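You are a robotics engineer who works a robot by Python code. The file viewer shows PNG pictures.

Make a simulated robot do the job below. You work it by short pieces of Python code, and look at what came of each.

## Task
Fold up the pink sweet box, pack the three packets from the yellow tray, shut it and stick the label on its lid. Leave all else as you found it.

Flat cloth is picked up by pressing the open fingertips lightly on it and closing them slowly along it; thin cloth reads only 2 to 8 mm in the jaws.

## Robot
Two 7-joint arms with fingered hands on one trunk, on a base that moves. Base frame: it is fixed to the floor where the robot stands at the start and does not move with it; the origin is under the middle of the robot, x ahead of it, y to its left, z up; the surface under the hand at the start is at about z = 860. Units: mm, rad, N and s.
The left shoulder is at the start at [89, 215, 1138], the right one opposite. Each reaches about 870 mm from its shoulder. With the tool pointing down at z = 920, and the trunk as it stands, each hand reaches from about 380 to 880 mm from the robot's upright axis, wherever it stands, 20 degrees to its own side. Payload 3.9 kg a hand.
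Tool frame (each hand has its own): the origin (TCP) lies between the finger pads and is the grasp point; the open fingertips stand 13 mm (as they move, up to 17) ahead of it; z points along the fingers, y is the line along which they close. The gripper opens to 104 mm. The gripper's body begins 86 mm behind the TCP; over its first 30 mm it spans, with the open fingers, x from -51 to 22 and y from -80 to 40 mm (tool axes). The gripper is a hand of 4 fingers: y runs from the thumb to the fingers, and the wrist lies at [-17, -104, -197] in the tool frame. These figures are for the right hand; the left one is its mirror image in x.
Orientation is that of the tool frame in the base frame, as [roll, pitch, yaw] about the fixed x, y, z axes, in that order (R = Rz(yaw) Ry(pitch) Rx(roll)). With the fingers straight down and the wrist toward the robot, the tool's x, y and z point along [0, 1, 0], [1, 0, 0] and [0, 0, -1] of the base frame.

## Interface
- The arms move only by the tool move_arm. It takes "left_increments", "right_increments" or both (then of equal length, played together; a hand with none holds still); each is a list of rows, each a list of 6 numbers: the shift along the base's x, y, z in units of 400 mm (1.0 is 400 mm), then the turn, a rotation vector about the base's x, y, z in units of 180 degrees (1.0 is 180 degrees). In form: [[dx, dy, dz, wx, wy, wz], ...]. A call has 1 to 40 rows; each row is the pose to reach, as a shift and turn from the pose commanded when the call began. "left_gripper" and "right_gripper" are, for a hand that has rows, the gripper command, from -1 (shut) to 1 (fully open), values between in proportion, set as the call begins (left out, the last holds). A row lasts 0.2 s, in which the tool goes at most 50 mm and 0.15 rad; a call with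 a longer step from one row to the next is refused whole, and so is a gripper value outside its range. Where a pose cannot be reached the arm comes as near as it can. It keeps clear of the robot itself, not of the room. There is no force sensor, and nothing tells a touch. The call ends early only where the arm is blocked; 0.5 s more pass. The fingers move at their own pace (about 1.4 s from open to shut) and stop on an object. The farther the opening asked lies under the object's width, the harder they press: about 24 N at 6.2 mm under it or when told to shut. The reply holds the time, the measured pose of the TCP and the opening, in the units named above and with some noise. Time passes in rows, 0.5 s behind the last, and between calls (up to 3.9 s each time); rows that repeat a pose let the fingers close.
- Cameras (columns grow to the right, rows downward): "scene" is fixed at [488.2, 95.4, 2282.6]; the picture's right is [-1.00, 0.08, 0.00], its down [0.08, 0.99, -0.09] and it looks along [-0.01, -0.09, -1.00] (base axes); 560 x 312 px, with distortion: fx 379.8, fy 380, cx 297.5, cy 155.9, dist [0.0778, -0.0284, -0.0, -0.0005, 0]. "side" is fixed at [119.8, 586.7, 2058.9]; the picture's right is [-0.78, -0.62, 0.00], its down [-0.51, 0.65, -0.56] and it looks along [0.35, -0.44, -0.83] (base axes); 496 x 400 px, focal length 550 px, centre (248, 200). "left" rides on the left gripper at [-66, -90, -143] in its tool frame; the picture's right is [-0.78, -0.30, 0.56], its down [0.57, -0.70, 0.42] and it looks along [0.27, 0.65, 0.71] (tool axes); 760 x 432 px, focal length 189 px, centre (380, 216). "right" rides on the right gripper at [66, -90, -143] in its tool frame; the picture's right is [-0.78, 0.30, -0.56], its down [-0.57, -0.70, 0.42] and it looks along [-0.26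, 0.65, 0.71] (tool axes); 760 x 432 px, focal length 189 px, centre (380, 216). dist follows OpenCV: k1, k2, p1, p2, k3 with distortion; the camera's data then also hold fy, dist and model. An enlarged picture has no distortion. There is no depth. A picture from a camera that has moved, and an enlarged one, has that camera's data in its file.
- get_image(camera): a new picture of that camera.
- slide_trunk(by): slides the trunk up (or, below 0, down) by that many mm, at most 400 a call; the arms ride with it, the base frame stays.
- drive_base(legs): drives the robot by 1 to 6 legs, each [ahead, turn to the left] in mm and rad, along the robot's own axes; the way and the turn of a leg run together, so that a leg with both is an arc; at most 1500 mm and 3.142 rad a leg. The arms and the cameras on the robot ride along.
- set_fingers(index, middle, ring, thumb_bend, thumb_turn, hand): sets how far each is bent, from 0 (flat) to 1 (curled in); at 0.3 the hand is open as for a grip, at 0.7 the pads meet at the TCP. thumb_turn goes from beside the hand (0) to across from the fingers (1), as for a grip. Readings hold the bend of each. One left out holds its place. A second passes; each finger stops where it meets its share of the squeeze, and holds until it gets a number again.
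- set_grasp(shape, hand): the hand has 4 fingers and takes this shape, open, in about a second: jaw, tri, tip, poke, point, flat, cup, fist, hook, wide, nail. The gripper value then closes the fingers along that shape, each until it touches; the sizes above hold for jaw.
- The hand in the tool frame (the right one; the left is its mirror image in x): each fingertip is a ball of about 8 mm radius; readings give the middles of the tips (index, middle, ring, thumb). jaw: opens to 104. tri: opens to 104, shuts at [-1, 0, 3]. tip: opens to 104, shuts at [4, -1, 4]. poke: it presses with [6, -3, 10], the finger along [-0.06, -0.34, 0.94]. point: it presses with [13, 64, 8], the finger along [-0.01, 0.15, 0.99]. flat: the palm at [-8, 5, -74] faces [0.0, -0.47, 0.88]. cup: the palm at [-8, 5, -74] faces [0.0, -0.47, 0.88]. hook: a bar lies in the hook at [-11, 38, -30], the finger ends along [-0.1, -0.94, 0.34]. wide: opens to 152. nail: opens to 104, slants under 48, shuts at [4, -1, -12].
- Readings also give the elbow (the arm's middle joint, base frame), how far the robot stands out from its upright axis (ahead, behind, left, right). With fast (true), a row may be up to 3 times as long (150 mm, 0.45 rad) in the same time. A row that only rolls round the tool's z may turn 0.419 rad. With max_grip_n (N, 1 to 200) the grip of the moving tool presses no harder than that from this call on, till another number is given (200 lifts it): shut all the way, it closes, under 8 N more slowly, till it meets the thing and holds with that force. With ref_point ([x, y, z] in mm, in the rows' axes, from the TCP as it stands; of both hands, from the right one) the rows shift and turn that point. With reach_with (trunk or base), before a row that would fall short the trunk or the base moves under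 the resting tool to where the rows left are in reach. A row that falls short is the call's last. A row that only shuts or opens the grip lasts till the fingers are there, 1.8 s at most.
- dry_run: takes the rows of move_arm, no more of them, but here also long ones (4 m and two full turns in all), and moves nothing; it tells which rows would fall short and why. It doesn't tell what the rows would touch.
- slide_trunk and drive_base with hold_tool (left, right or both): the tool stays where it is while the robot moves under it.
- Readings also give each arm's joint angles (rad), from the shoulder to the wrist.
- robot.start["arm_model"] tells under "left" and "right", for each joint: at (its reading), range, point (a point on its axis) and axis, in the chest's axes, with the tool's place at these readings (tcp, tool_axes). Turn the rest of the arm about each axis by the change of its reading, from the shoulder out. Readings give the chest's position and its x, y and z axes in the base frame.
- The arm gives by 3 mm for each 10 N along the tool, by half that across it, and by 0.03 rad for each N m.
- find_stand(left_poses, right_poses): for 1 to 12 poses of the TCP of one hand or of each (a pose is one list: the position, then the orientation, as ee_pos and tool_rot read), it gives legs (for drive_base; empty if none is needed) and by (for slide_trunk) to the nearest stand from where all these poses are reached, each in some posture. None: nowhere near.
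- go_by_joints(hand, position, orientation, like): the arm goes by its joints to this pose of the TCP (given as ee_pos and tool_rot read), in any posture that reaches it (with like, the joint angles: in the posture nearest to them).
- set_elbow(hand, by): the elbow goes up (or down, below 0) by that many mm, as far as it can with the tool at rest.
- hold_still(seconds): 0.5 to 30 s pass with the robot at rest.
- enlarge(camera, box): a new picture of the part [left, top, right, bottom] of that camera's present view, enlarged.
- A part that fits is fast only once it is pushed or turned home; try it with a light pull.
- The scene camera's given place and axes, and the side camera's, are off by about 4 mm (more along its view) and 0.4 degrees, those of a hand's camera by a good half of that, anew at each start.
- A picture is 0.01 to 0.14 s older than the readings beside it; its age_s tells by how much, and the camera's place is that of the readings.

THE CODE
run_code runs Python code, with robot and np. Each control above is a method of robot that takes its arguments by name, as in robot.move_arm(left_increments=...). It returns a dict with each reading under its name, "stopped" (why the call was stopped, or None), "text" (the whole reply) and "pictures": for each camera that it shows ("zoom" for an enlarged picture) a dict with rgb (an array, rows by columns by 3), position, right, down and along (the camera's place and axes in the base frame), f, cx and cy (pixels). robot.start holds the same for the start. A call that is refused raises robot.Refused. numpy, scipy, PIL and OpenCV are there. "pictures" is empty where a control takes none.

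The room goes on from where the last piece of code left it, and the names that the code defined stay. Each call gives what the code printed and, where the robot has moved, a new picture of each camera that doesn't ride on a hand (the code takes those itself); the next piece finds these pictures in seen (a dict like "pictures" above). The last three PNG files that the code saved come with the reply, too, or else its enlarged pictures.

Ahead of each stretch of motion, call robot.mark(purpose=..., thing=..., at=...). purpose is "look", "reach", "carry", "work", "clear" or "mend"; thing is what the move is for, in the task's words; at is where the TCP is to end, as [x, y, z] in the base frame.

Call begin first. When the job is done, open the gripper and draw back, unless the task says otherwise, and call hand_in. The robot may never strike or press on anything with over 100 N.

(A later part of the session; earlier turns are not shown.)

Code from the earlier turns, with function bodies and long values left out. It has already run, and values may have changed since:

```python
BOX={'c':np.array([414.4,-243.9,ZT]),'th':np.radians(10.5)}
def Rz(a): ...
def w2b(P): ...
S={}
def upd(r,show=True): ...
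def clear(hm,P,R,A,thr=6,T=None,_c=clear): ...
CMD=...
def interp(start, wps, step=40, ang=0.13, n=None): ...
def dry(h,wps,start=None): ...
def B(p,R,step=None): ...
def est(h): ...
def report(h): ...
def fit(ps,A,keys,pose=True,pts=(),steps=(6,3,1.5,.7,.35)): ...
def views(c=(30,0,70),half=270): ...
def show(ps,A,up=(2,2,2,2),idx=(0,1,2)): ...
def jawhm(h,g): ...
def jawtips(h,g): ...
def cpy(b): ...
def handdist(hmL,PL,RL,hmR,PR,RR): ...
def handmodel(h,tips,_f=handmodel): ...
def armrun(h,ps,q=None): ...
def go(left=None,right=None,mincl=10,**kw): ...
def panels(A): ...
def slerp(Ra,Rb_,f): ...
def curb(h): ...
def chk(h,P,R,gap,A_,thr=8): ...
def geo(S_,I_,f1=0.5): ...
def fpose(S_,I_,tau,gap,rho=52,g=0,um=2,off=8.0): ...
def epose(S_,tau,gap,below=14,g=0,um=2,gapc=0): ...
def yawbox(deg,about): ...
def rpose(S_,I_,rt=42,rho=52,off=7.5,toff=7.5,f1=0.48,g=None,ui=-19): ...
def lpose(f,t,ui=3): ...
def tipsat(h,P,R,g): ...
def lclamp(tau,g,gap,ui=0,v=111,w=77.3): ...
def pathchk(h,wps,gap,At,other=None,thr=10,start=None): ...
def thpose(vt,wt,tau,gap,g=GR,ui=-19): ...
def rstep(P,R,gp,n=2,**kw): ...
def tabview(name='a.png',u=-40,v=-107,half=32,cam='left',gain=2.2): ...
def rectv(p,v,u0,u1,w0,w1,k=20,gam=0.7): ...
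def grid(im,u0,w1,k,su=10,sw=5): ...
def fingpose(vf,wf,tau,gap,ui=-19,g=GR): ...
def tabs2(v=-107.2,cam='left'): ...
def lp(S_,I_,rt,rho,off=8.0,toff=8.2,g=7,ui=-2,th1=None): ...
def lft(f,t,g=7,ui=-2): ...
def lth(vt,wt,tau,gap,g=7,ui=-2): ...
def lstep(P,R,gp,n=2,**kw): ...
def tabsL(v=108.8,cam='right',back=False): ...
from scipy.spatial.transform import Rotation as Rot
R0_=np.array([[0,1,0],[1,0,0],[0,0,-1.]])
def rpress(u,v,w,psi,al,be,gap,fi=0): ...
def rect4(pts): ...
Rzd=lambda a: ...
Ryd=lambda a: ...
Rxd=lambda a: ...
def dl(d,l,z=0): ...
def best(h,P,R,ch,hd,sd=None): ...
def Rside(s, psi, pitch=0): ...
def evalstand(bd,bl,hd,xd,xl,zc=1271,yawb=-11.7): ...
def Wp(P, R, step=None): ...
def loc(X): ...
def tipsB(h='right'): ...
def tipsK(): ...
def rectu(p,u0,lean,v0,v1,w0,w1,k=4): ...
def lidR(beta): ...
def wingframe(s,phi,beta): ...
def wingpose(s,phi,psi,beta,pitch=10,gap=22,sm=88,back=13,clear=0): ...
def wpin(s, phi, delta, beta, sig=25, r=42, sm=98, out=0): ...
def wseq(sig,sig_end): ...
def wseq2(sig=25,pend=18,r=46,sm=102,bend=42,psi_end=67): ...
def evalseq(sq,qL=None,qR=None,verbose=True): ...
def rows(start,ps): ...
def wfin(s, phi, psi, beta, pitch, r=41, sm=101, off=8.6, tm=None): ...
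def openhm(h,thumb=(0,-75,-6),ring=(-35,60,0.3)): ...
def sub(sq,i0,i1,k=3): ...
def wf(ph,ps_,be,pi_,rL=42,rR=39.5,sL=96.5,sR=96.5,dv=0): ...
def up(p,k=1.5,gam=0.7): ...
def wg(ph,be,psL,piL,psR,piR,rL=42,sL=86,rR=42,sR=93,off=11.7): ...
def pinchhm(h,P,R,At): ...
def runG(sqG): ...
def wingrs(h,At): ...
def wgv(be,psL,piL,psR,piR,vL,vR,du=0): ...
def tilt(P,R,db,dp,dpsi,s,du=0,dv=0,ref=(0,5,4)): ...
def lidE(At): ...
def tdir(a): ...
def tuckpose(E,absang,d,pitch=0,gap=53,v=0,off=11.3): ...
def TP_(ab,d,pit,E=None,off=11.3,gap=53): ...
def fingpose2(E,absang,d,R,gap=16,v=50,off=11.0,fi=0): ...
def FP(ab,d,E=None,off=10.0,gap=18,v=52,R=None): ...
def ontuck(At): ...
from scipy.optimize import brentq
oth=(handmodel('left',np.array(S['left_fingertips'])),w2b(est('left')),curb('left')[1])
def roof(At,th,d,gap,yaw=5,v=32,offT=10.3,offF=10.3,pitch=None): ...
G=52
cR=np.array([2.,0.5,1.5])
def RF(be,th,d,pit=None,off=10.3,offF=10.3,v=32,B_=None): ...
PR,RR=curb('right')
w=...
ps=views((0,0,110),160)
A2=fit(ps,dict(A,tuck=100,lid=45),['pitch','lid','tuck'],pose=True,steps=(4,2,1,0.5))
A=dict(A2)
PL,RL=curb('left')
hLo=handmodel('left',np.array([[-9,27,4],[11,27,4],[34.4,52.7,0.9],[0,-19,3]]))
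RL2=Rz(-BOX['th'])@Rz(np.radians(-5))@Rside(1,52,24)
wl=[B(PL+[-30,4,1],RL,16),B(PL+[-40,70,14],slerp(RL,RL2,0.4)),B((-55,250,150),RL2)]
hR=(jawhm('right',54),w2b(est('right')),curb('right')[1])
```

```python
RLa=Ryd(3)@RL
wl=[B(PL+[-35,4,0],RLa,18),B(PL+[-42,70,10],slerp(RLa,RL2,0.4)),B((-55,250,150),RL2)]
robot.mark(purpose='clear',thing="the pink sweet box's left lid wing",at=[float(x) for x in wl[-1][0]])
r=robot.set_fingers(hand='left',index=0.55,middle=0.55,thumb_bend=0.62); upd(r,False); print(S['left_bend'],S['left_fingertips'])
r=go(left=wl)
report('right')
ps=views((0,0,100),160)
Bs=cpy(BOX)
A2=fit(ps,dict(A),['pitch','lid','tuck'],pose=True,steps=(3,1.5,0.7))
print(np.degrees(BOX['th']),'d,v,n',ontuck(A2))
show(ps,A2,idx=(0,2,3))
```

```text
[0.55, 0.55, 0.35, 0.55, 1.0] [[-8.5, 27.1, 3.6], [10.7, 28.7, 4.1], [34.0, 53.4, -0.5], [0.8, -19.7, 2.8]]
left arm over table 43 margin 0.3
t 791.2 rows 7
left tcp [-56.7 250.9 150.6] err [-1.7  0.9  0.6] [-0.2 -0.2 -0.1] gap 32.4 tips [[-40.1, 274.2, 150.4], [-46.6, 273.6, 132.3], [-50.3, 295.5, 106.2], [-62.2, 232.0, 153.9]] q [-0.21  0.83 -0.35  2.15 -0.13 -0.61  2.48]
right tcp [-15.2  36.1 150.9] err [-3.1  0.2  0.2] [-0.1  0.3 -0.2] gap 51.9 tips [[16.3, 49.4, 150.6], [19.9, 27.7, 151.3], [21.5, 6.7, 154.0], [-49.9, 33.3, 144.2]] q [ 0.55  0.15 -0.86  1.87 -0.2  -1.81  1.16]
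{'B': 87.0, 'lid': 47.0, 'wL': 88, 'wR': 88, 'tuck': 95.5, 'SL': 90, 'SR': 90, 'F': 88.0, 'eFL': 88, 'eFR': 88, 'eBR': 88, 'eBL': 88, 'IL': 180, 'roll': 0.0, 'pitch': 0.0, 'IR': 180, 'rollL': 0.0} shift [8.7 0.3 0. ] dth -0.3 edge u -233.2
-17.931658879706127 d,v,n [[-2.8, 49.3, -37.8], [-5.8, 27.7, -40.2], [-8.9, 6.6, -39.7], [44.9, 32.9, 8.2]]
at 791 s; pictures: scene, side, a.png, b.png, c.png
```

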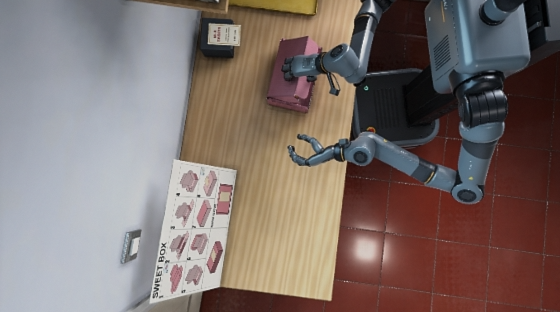

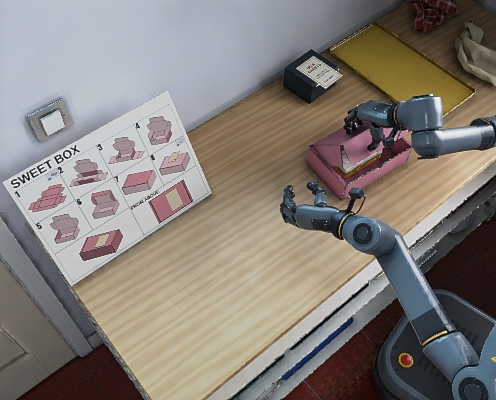

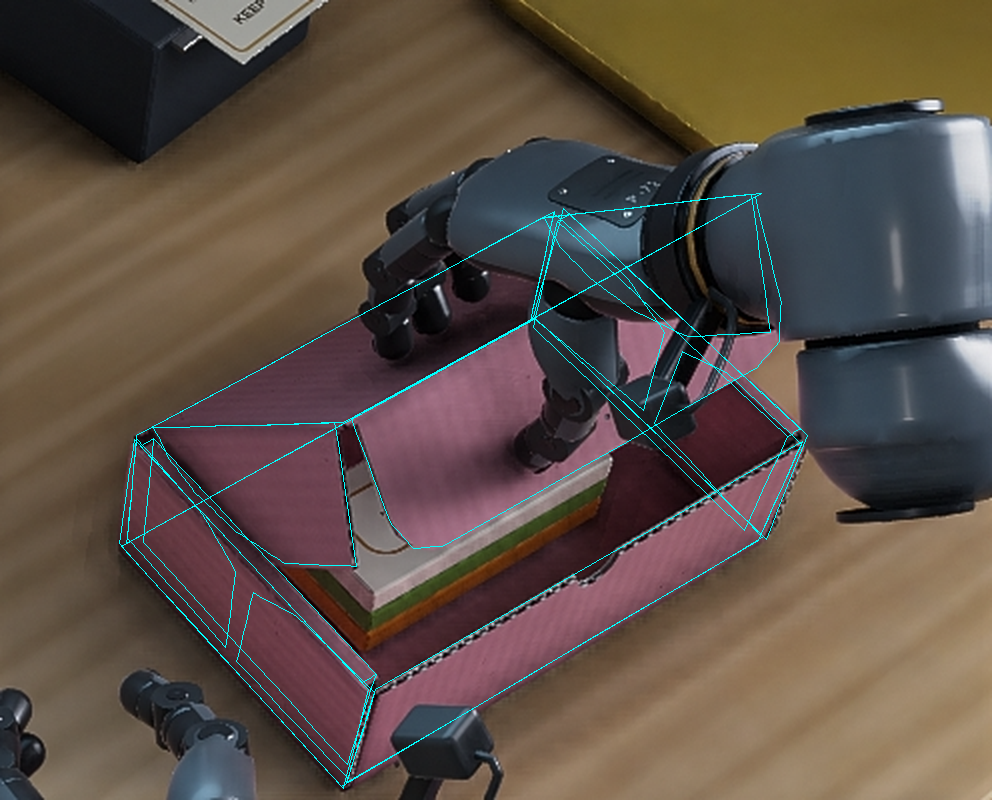

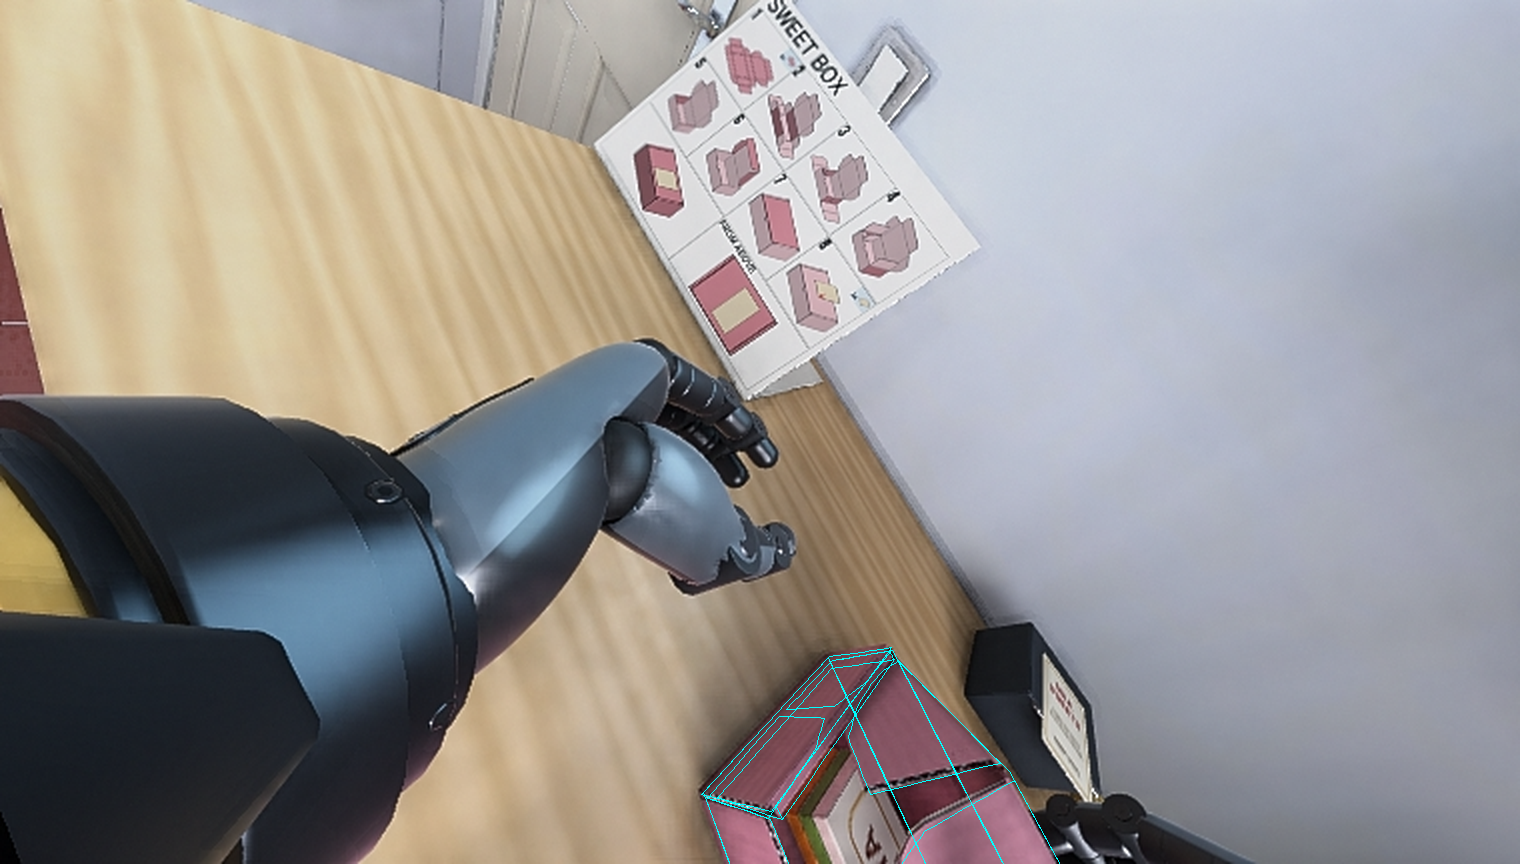

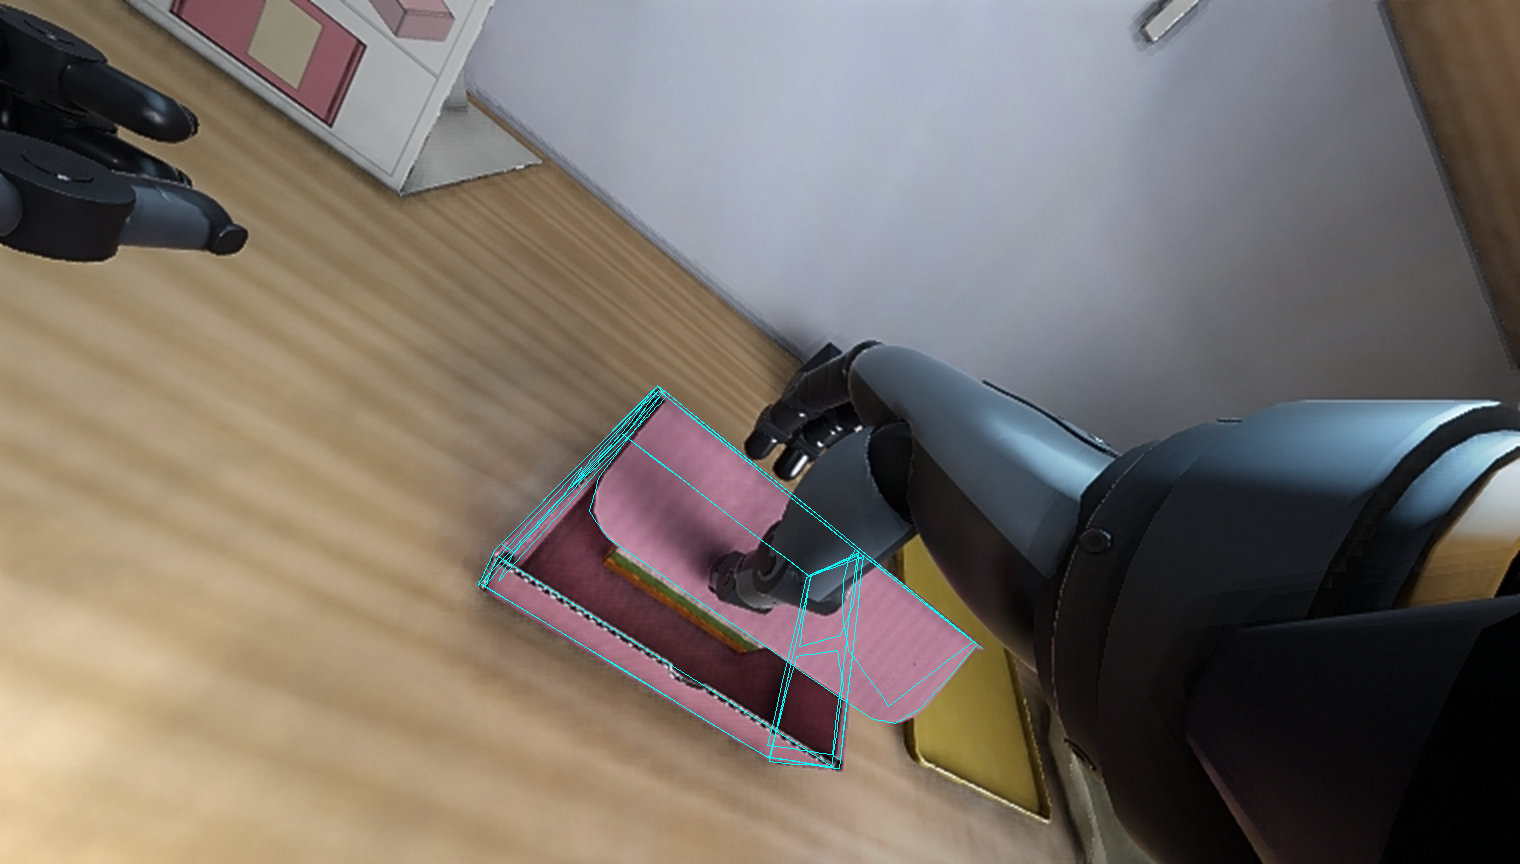

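```python
A=dict(A2); report('right')
E_,H_=lidE(A); be=A['lid']+A['B']-90
tp=tipsB('right')+(w2b(est('right'))-w2b(S['right_ee_pos']))
tl,nl=tdir(be); tt_,nt=tdir(be+A['tuck'])
print('fingers a,n',[(round(-(p-E_)@tl,1),round((p-E_)@nl,1)) for p in tp[:3]],'thumb d,n',round((tp[3]-E_)@tt_,1),round((tp[3]-E_)@nt,1))
def roof2(be,th,d,a,nT=8.2,nF=7.5,Bb=87,vT=33,vF=49):
    E,H=lidE(dict(A,B=Bb,lid=be+90-Bb)); tl,nl=tdir(be); t,n=tdir(be+th)
    pT=E+t*d+n*nT; pF=E-tl*a+nl*nF; 
    ch=pF-pT; best=None
    for g in np.arange(20,70,0.25):
        tt=jawtips('right',g); R1=Rzd(5)@R0_; e=R1@(tt[0]-tt[3])
        p=np.degrees(np.arctan2(ch[2],ch[0])-np.arctan2(e[2],e[0])); R=Rzd(5)@Ryd(-p)@R0_; e=R@(tt[0]-tt[3])
        er=abs(np.hypot(e[0],e[2])-np.hypot(ch[0],ch[2]))
        if best is None or er<best[0]: best=(er,g,p,R)
    _,g,p,R=best; pT[1]=vT
    return pT-R@jawtips('right',g)[3],R,g,p
for be_,th in ((44,95.5),(50,104),(56,110),(62,110),(68,108)):
    P,R,g,p=roof2(be_,th,45,37); At=dict(A,lid=be_+3,tuck=th); M,_=panels(At)['tuck']
    print(be_,th,P.round(1),g,round(p,1),'tip',(M@np.array([348,0,0,1]))[[0,2]].round(1),chk('right',P,R,g,At,8))
print(curb('right')[0])
```

```text
right tcp [-24.1  35.7 150.9] err [-3.1  0.2  0.2] [-0.1  0.3 -0.2] gap 51.9 tips [[7.3, 49.2, 150.6], [11.0, 27.5, 151.3], [12.7, 6.5, 154.0], [-58.8, 32.7, 144.2]] q [ 0.55  0.15 -0.86  1.87 -0.2  -1.81  1.16]
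fingers a,n [(np.float64(36.4), np.float64(6.9)), (np.float64(38.5), np.float64(10.1)), (np.float64(37.7), np.float64(13.2))] thumb d,n 44.3 9.1
44 95.5 [-25.   35.9 150.6] 51.5 8.2 tip [-64.  125.6] {'index3-lid': -0.8, 'middle3-lid': 0.2, 'ring3-lid': 3.8, 'th3-tuck': -1.9}
50 104 [-30.8  35.6 137.2] 47.5 19.2 tip [-61.2 105.9] {'index3-lid': -0.8, 'middle3-lid': 0.1, 'ring3-lid': 3.3, 'th3-tuck': -1.9}
56 110 [-35.5  35.3 124.4] 44.5 28.7 tip [-58.2  89.3] {'index3-lid': -0.7, 'middle3-lid': 0.0, 'ring3-lid': 2.9, 'th3-tuck': -1.8}
62 110 [-40.7  35.1 112.4] 44.5 34.7 tip [-59.6  75.1] {'index3-lid': -0.6, 'middle3-lid': -0.0, 'ring3-lid': 2.7, 'th3-tuck': -1.8}
68 108 [-45.4  35.  100. ] 45.5 39.5 tip [-61.7  60.9] {'th3-F': 3.4, 'index3-lid': -0.5, 'middle3-lid': -0.1, 'ring3-lid': 2.5, 'th3-tuck': -1.9}
[-20.98  35.49 150.73]
at 791 s; pictures: none, as the robot has not moved
```

```python
cR=np.array([3.,0,-0.3])
def RG_(be,th,d=45,a=37,**k):
    P,R,g,p=roof2(be,th,d,a,**k); return B(P+cR,R,50)
w=[RG_(46,97),RG_(49,101),RG_(52,106),RG_(54.5,110),RG_(57,110)]
robot.mark(purpose='work',thing="the pink sweet box's lid",at=[float(x) for x in w[-1][0]])
r=go(right=w,rg=43,ang=0.15)
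ps=views((0,0,90),150)
Bs=cpy(BOX)
A2=fit(ps,dict(A,lid=59,tuck=105),['lid','tuck'],pose=True,steps=(3,1.5,0.7))
A2=fit(ps,A2,['lid','tuck','B','F'],pose=True,steps=(1,0.5))
print(np.degrees(BOX['th']),'d,v,n',ontuck(A2)); M,_=panels(A2)['tuck']; print('tip',(M@np.array([348,0,0,1]))[[0,2]].round(1))
show(ps,A2,idx=(0,2,3))
```

```text
right arm over table 123 margin 0.25
t 792.6 rows 5
right tcp [-36.9  35.4 122.8] err [-3.4  0.2  0.7] [ 0.2  0.2 -0.2] gap 42.6 tips [[-10.4, 46.8, 133.6], [-8.9, 27.4, 133.1], [-11.9, 4.7, 133.6], [-60.8, 33.2, 106.9]] q [ 0.47  0.29 -1.15  1.84 -0.62 -1.64  1.44]
{'B': 87.0, 'lid': 59.7, 'wL': 88, 'wR': 88, 'tuck': 113.7, 'SL': 90, 'SR': 90, 'F': 88.0, 'eFL': 88, 'eFR': 88, 'eBR': 88, 'eBL': 88, 'IL': 180, 'roll': 0.0, 'pitch': 0.0, 'IR': 180, 'rollL': 0.0} shift [ 1.5 -0.3  0. ] dth -0.14 edge u -234.6
{'B': 87.0, 'lid': 59.7, 'wL': 88, 'wR': 88, 'tuck': 113.7, 'SL': 90, 'SR': 90, 'F': 89.0, 'eFL': 88, 'eFR': 88, 'eBR': 88, 'eBL': 88, 'IL': 180, 'roll': 0.0, 'pitch': 0.0, 'IR': 180, 'rollL': 0.0} shift [-0.2 -0.1  0. ] dth 0.1 edge u -234.4
-17.97165887970613 d,v,n [[9.1, 46.7, -34.3], [9.4, 27.4, -35.8], [9.4, 4.7, -32.8], [43.9, 33.2, 11.1]]
tip [-54.5  86.9]
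at 793 s; pictures: scene, side, a.png, b.png, c.png
```

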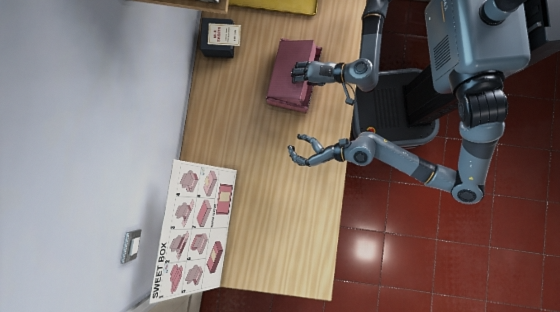

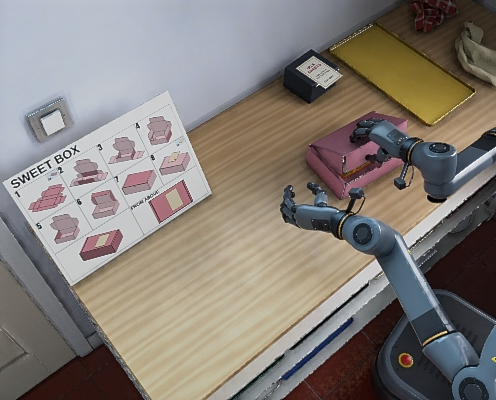

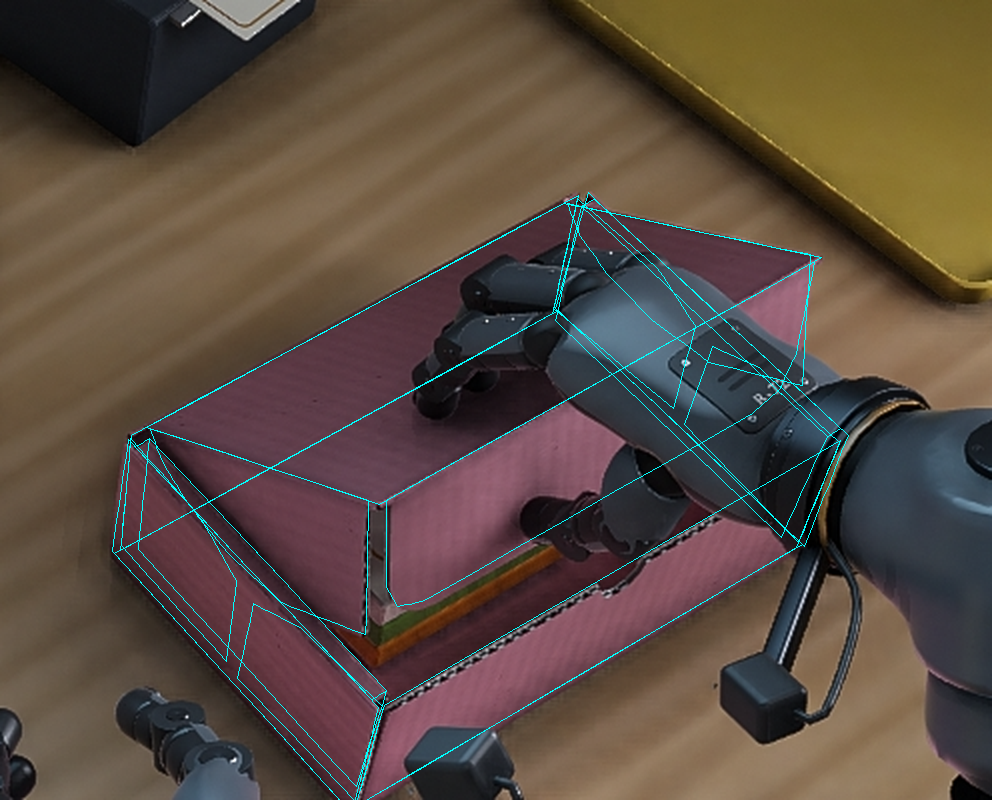

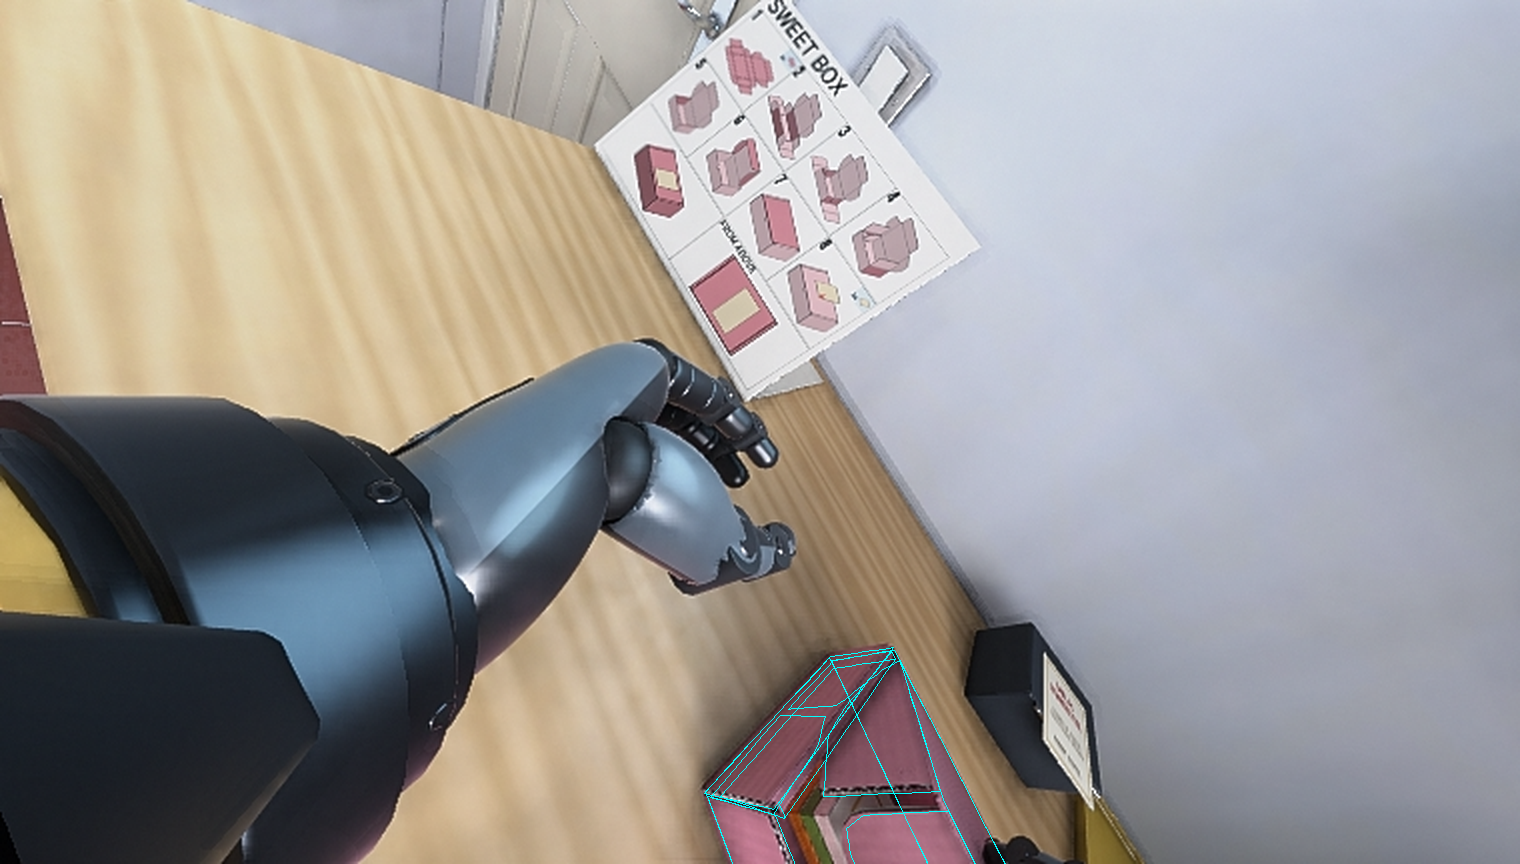

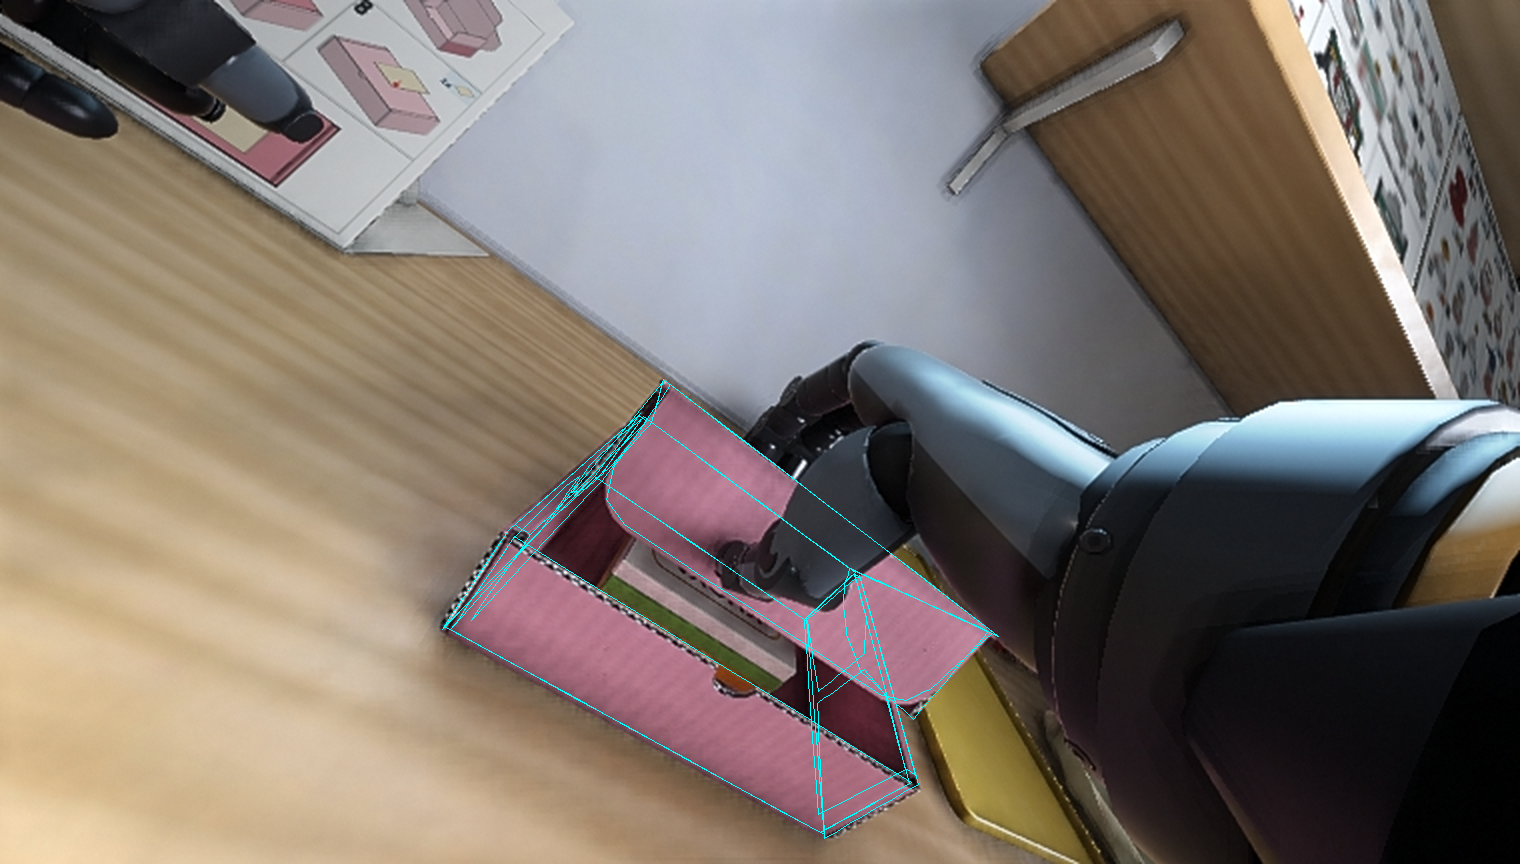

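```python
A=dict(A2); PR,RR=curb('right'); E_,H_=lidE(A); H_=H_*[1,0,1]
def rotH(P,R,db): return H_+Ryd(-db)@(P-H_),Ryd(-db)@R
w=[B(*rotH(PR-cR,RR,db)) for db in (4,8,11.5)]; w=[(p+Rz(BOX['th'])@cR,R,50) for p,R in w]
robot.mark(purpose='work',thing="the pink sweet box's lid",at=[float(x) for x in w[-1][0]])
r=go(right=w,ang=0.15)
ps=views((0,0,80),140)
Bs=cpy(BOX)
A2=fit(ps,dict(A,lid=71,tuck=112),['lid','tuck'],pose=True,steps=(2,1,0.5))
print(np.degrees(BOX['th']),'d,v,n',ontuck(A2)); M,_=panels(A2)['tuck']; print('tip',(M@np.array([348,0,0,1]))[[0,2]].round(1))
show(ps,A2,idx=(0,2,3))
```

```text
right arm over table 78 margin 0.43
t 793.7 rows 3
right tcp [-47.1  35.3  98.1] err [-3.9 -0.3 -0.1] [ 0.1  0.3 -0. ] gap 42.2 tips [[-23.3, 46.7, 113.9], [-21.6, 27.4, 113.8], [-24.4, 5.0, 114.8], [-68.1, 33.0, 76.5]] q [ 0.45  0.31 -1.28  1.73 -0.84 -1.61  1.6 ]
{'B': 87.0, 'lid': 72.0, 'wL': 88, 'wR': 88, 'tuck': 108.0, 'SL': 90, 'SR': 90, 'F': 89.0, 'eFL': 88, 'eFR': 88, 'eBR': 88, 'eBL': 88, 'IL': 180, 'roll': 0.0, 'pitch': 0.0, 'IR': 180, 'rollL': 0.0} shift [ 2.6 -1.3  0. ] dth -0.4 edge u -236.8
-18.37165887970613 d,v,n [[5.2, 48.2, -32.3], [5.2, 28.9, -34.1], [4.3, 6.5, -31.3], [44.9, 34.1, 10.4]]
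tip [-61.6  58.5]
at 794 s; pictures: scene, side, a.png, b.png, c.png
```

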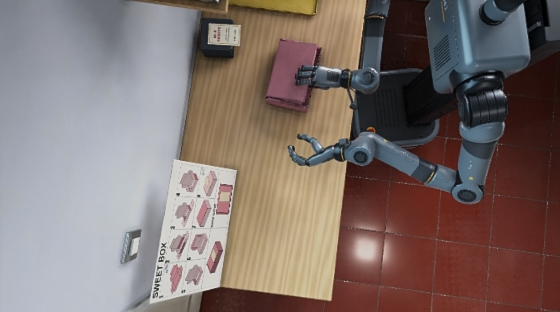

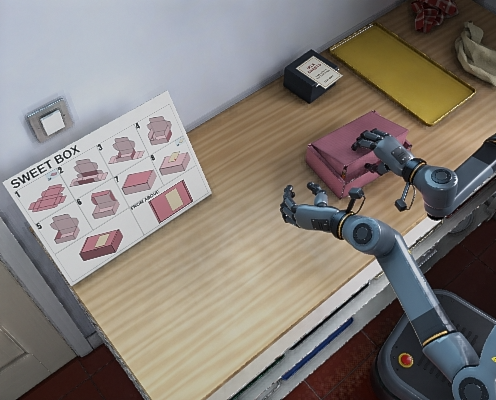

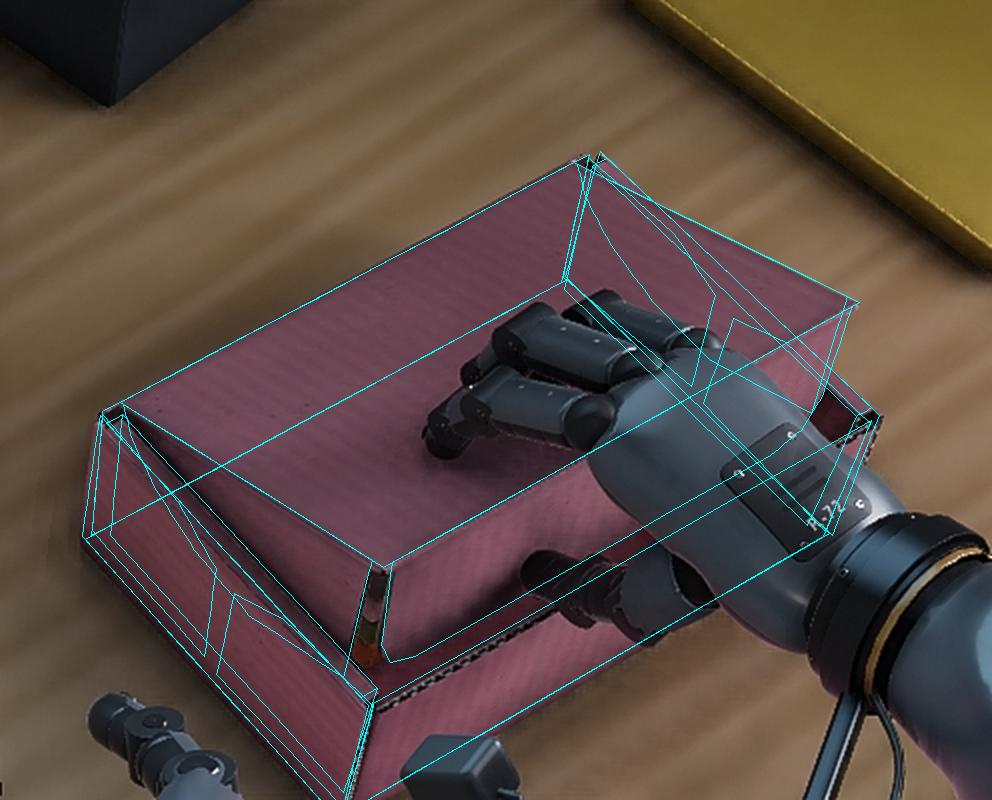

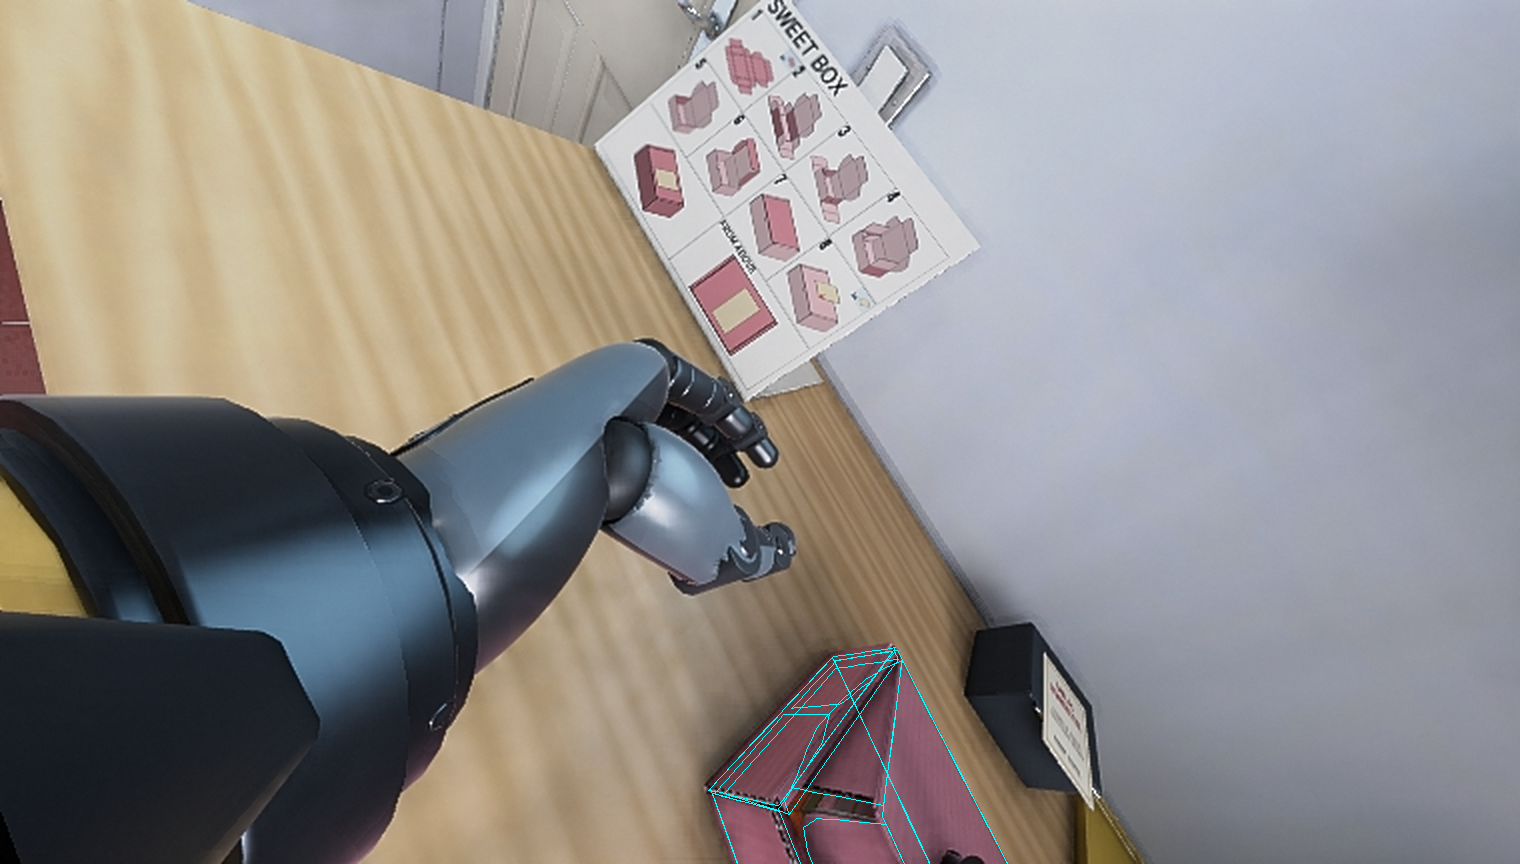

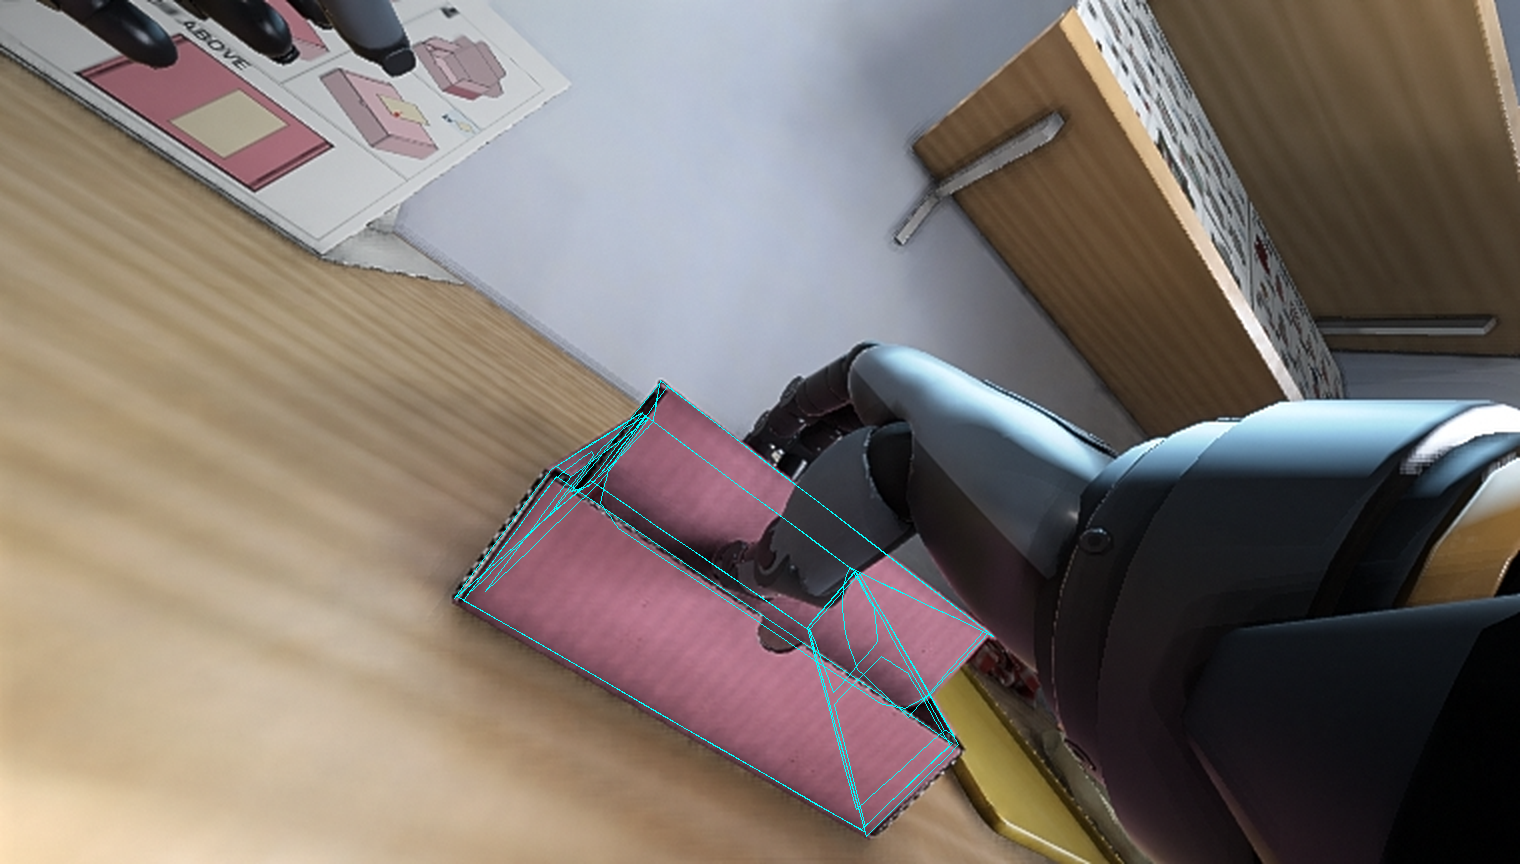

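```python
A=dict(A2); report('right')
def lidpress(be,pit,a,nF=7.3,v=48,Bb=87,g=43,yaw=5):
    E,H=lidE(dict(A,B=Bb,lid=be+90-Bb)); tl,nl=tdir(be); pF=E-tl*a+nl*nF; pF[1]=v
    R=Rzd(yaw)@Ryd(-pit)@R0_; return pF-R@jawtips('right',g)[0],R
sq=[(69,41,33),(70.5,33,34),(73,26,35),(77,18,36),(81,11,37),(85,5,38),(88.5,1,38.5)]
q=np.array(S['right_joint angles'])
for be,pit,a in sq:
    P,R=lidpress(be,pit,a); oo,q=armrun('right',[B(P,R)],q)
    print(be,P.round(1),tipsat('right',P,R,43)[3],chk('right',P,R,43,dict(A,lid=be+3,tuck=95),6),oo)
print(curb('right')[0],Rot.from_matrix(curb('right')[1]@lidpress(69,41,33)[1].T).as_rotvec(degrees=True))
```

```text
right tcp [-49.9  36.3  98.1] err [-3.9 -0.3 -0.1] [ 0.1  0.3 -0. ] gap 42.2 tips [[-26.2, 47.8, 113.9], [-24.4, 28.5, 113.8], [-27.1, 6.1, 114.8], [-70.9, 33.8, 76.5]] q [ 0.45  0.31 -1.28  1.73 -0.84 -1.61  1.6 ]
69 [-48.3  36.6  99.1] [-69.2, 34.8, 77.3] {'th3-F': 1.3, 'index3-lid': -1.1, 'middle3-lid': -0.7, 'ring3-lid': 1.8, 'th3-tuck': -7.7} [(80, np.float64(0.45), 0)]
70.5 [-50.5  36.4  99.8] [-74.2, 34.4, 81.2] {'th3-F': 3.6, 'index3-lid': -1.1, 'middle3-lid': -0.7, 'ring3-lid': 2.2, 'th3-tuck': -3.9} [(108, np.float64(0.48), 0)]
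73 [-52.6  36.3  98.4] [-78.4, 34.1, 82.8] {'th3-F': 5.8, 'index3-lid': -1.1, 'middle3-lid': -0.8, 'ring3-lid': 2.5, 'th3-tuck': 1.5} [(130, np.float64(0.48), 0)]
77 [-55.   36.3  95.1] [-82.8, 33.8, 83.2] {'index3-lid': -1.1, 'middle3-lid': -0.9, 'ring3-lid': 2.7} [(144, np.float64(0.45), 0)]
81 [-56.4  36.2  91.2] [-85.3, 33.7, 82.9] {'index3-lid': -1.1, 'middle3-lid': -0.9, 'ring3-lid': 2.7} [(149, np.float64(0.41), 0)]
85 [-56.7  36.2  86.9] [-86.4, 33.6, 81.6] {'index3-lid': -1.1, 'middle3-lid': -1.0, 'ring3-lid': 2.6} [(148, np.float64(0.36), 0)]
88.5 [-56.8  36.2  82.5] [-86.8, 33.6, 79.3] {'index3-lid': -1.1, 'middle3-lid': -1.1, 'ring3-lid': 2.4} [(139, np.float64(0.33), 0)]
[-46.05  36.56  98.18] [-0.98 -0.26  0.34]
at 794 s; pictures: none, as the robot has not moved
```

```python
cR=np.array([3.,0,-0.3])
w=[B(lidpress(be,pit,a)[0]+cR,lidpress(be,pit,a)[1],50) for be,pit,a in sq[1:]]
robot.mark(purpose='work',thing="the pink sweet box's lid",at=[float(x) for x in w[-1][0]])
r=go(right=w,ang=0.15)
ps=views((0,0,60),140)
Bs=cpy(BOX)
A2=fit(ps,dict(A,lid=90,tuck=92),['lid','B','F'],pose=True,steps=(2,1,0.5))
print(np.degrees(BOX['th']))
show(ps,A2,idx=(0,2,3))
```

```text
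right arm over table 102 margin 0.33
t 795.5 rows 6
right tcp [-55.9  35.4  82.4] err [-2.1 -0.9  0.2] [ 0.  -0.1  0. ] gap 42.0 tips [[-27.7, 47.0, 78.9], [-26.7, 26.8, 79.1], [-24.2, 5.7, 82.6], [-85.8, 32.5, 79.4]] q [ 0.46  0.18 -0.95  1.83 -0.16 -1.75  1.26]
{'B': 85.5, 'lid': 90.0, 'wL': 88, 'wR': 88, 'tuck': 92, 'SL': 90, 'SR': 90, 'F': 91.5, 'eFL': 88, 'eFR': 88, 'eBR': 88, 'eBL': 88, 'IL': 180, 'roll': 0.0, 'pitch': 0.0, 'IR': 180, 'rollL': 0.0} shift [0.3 0.6 0. ] dth -0.25 edge u -237.2
-18.621658879706132
at 795 s; pictures: scene, side, a.png, b.png, c.png
```

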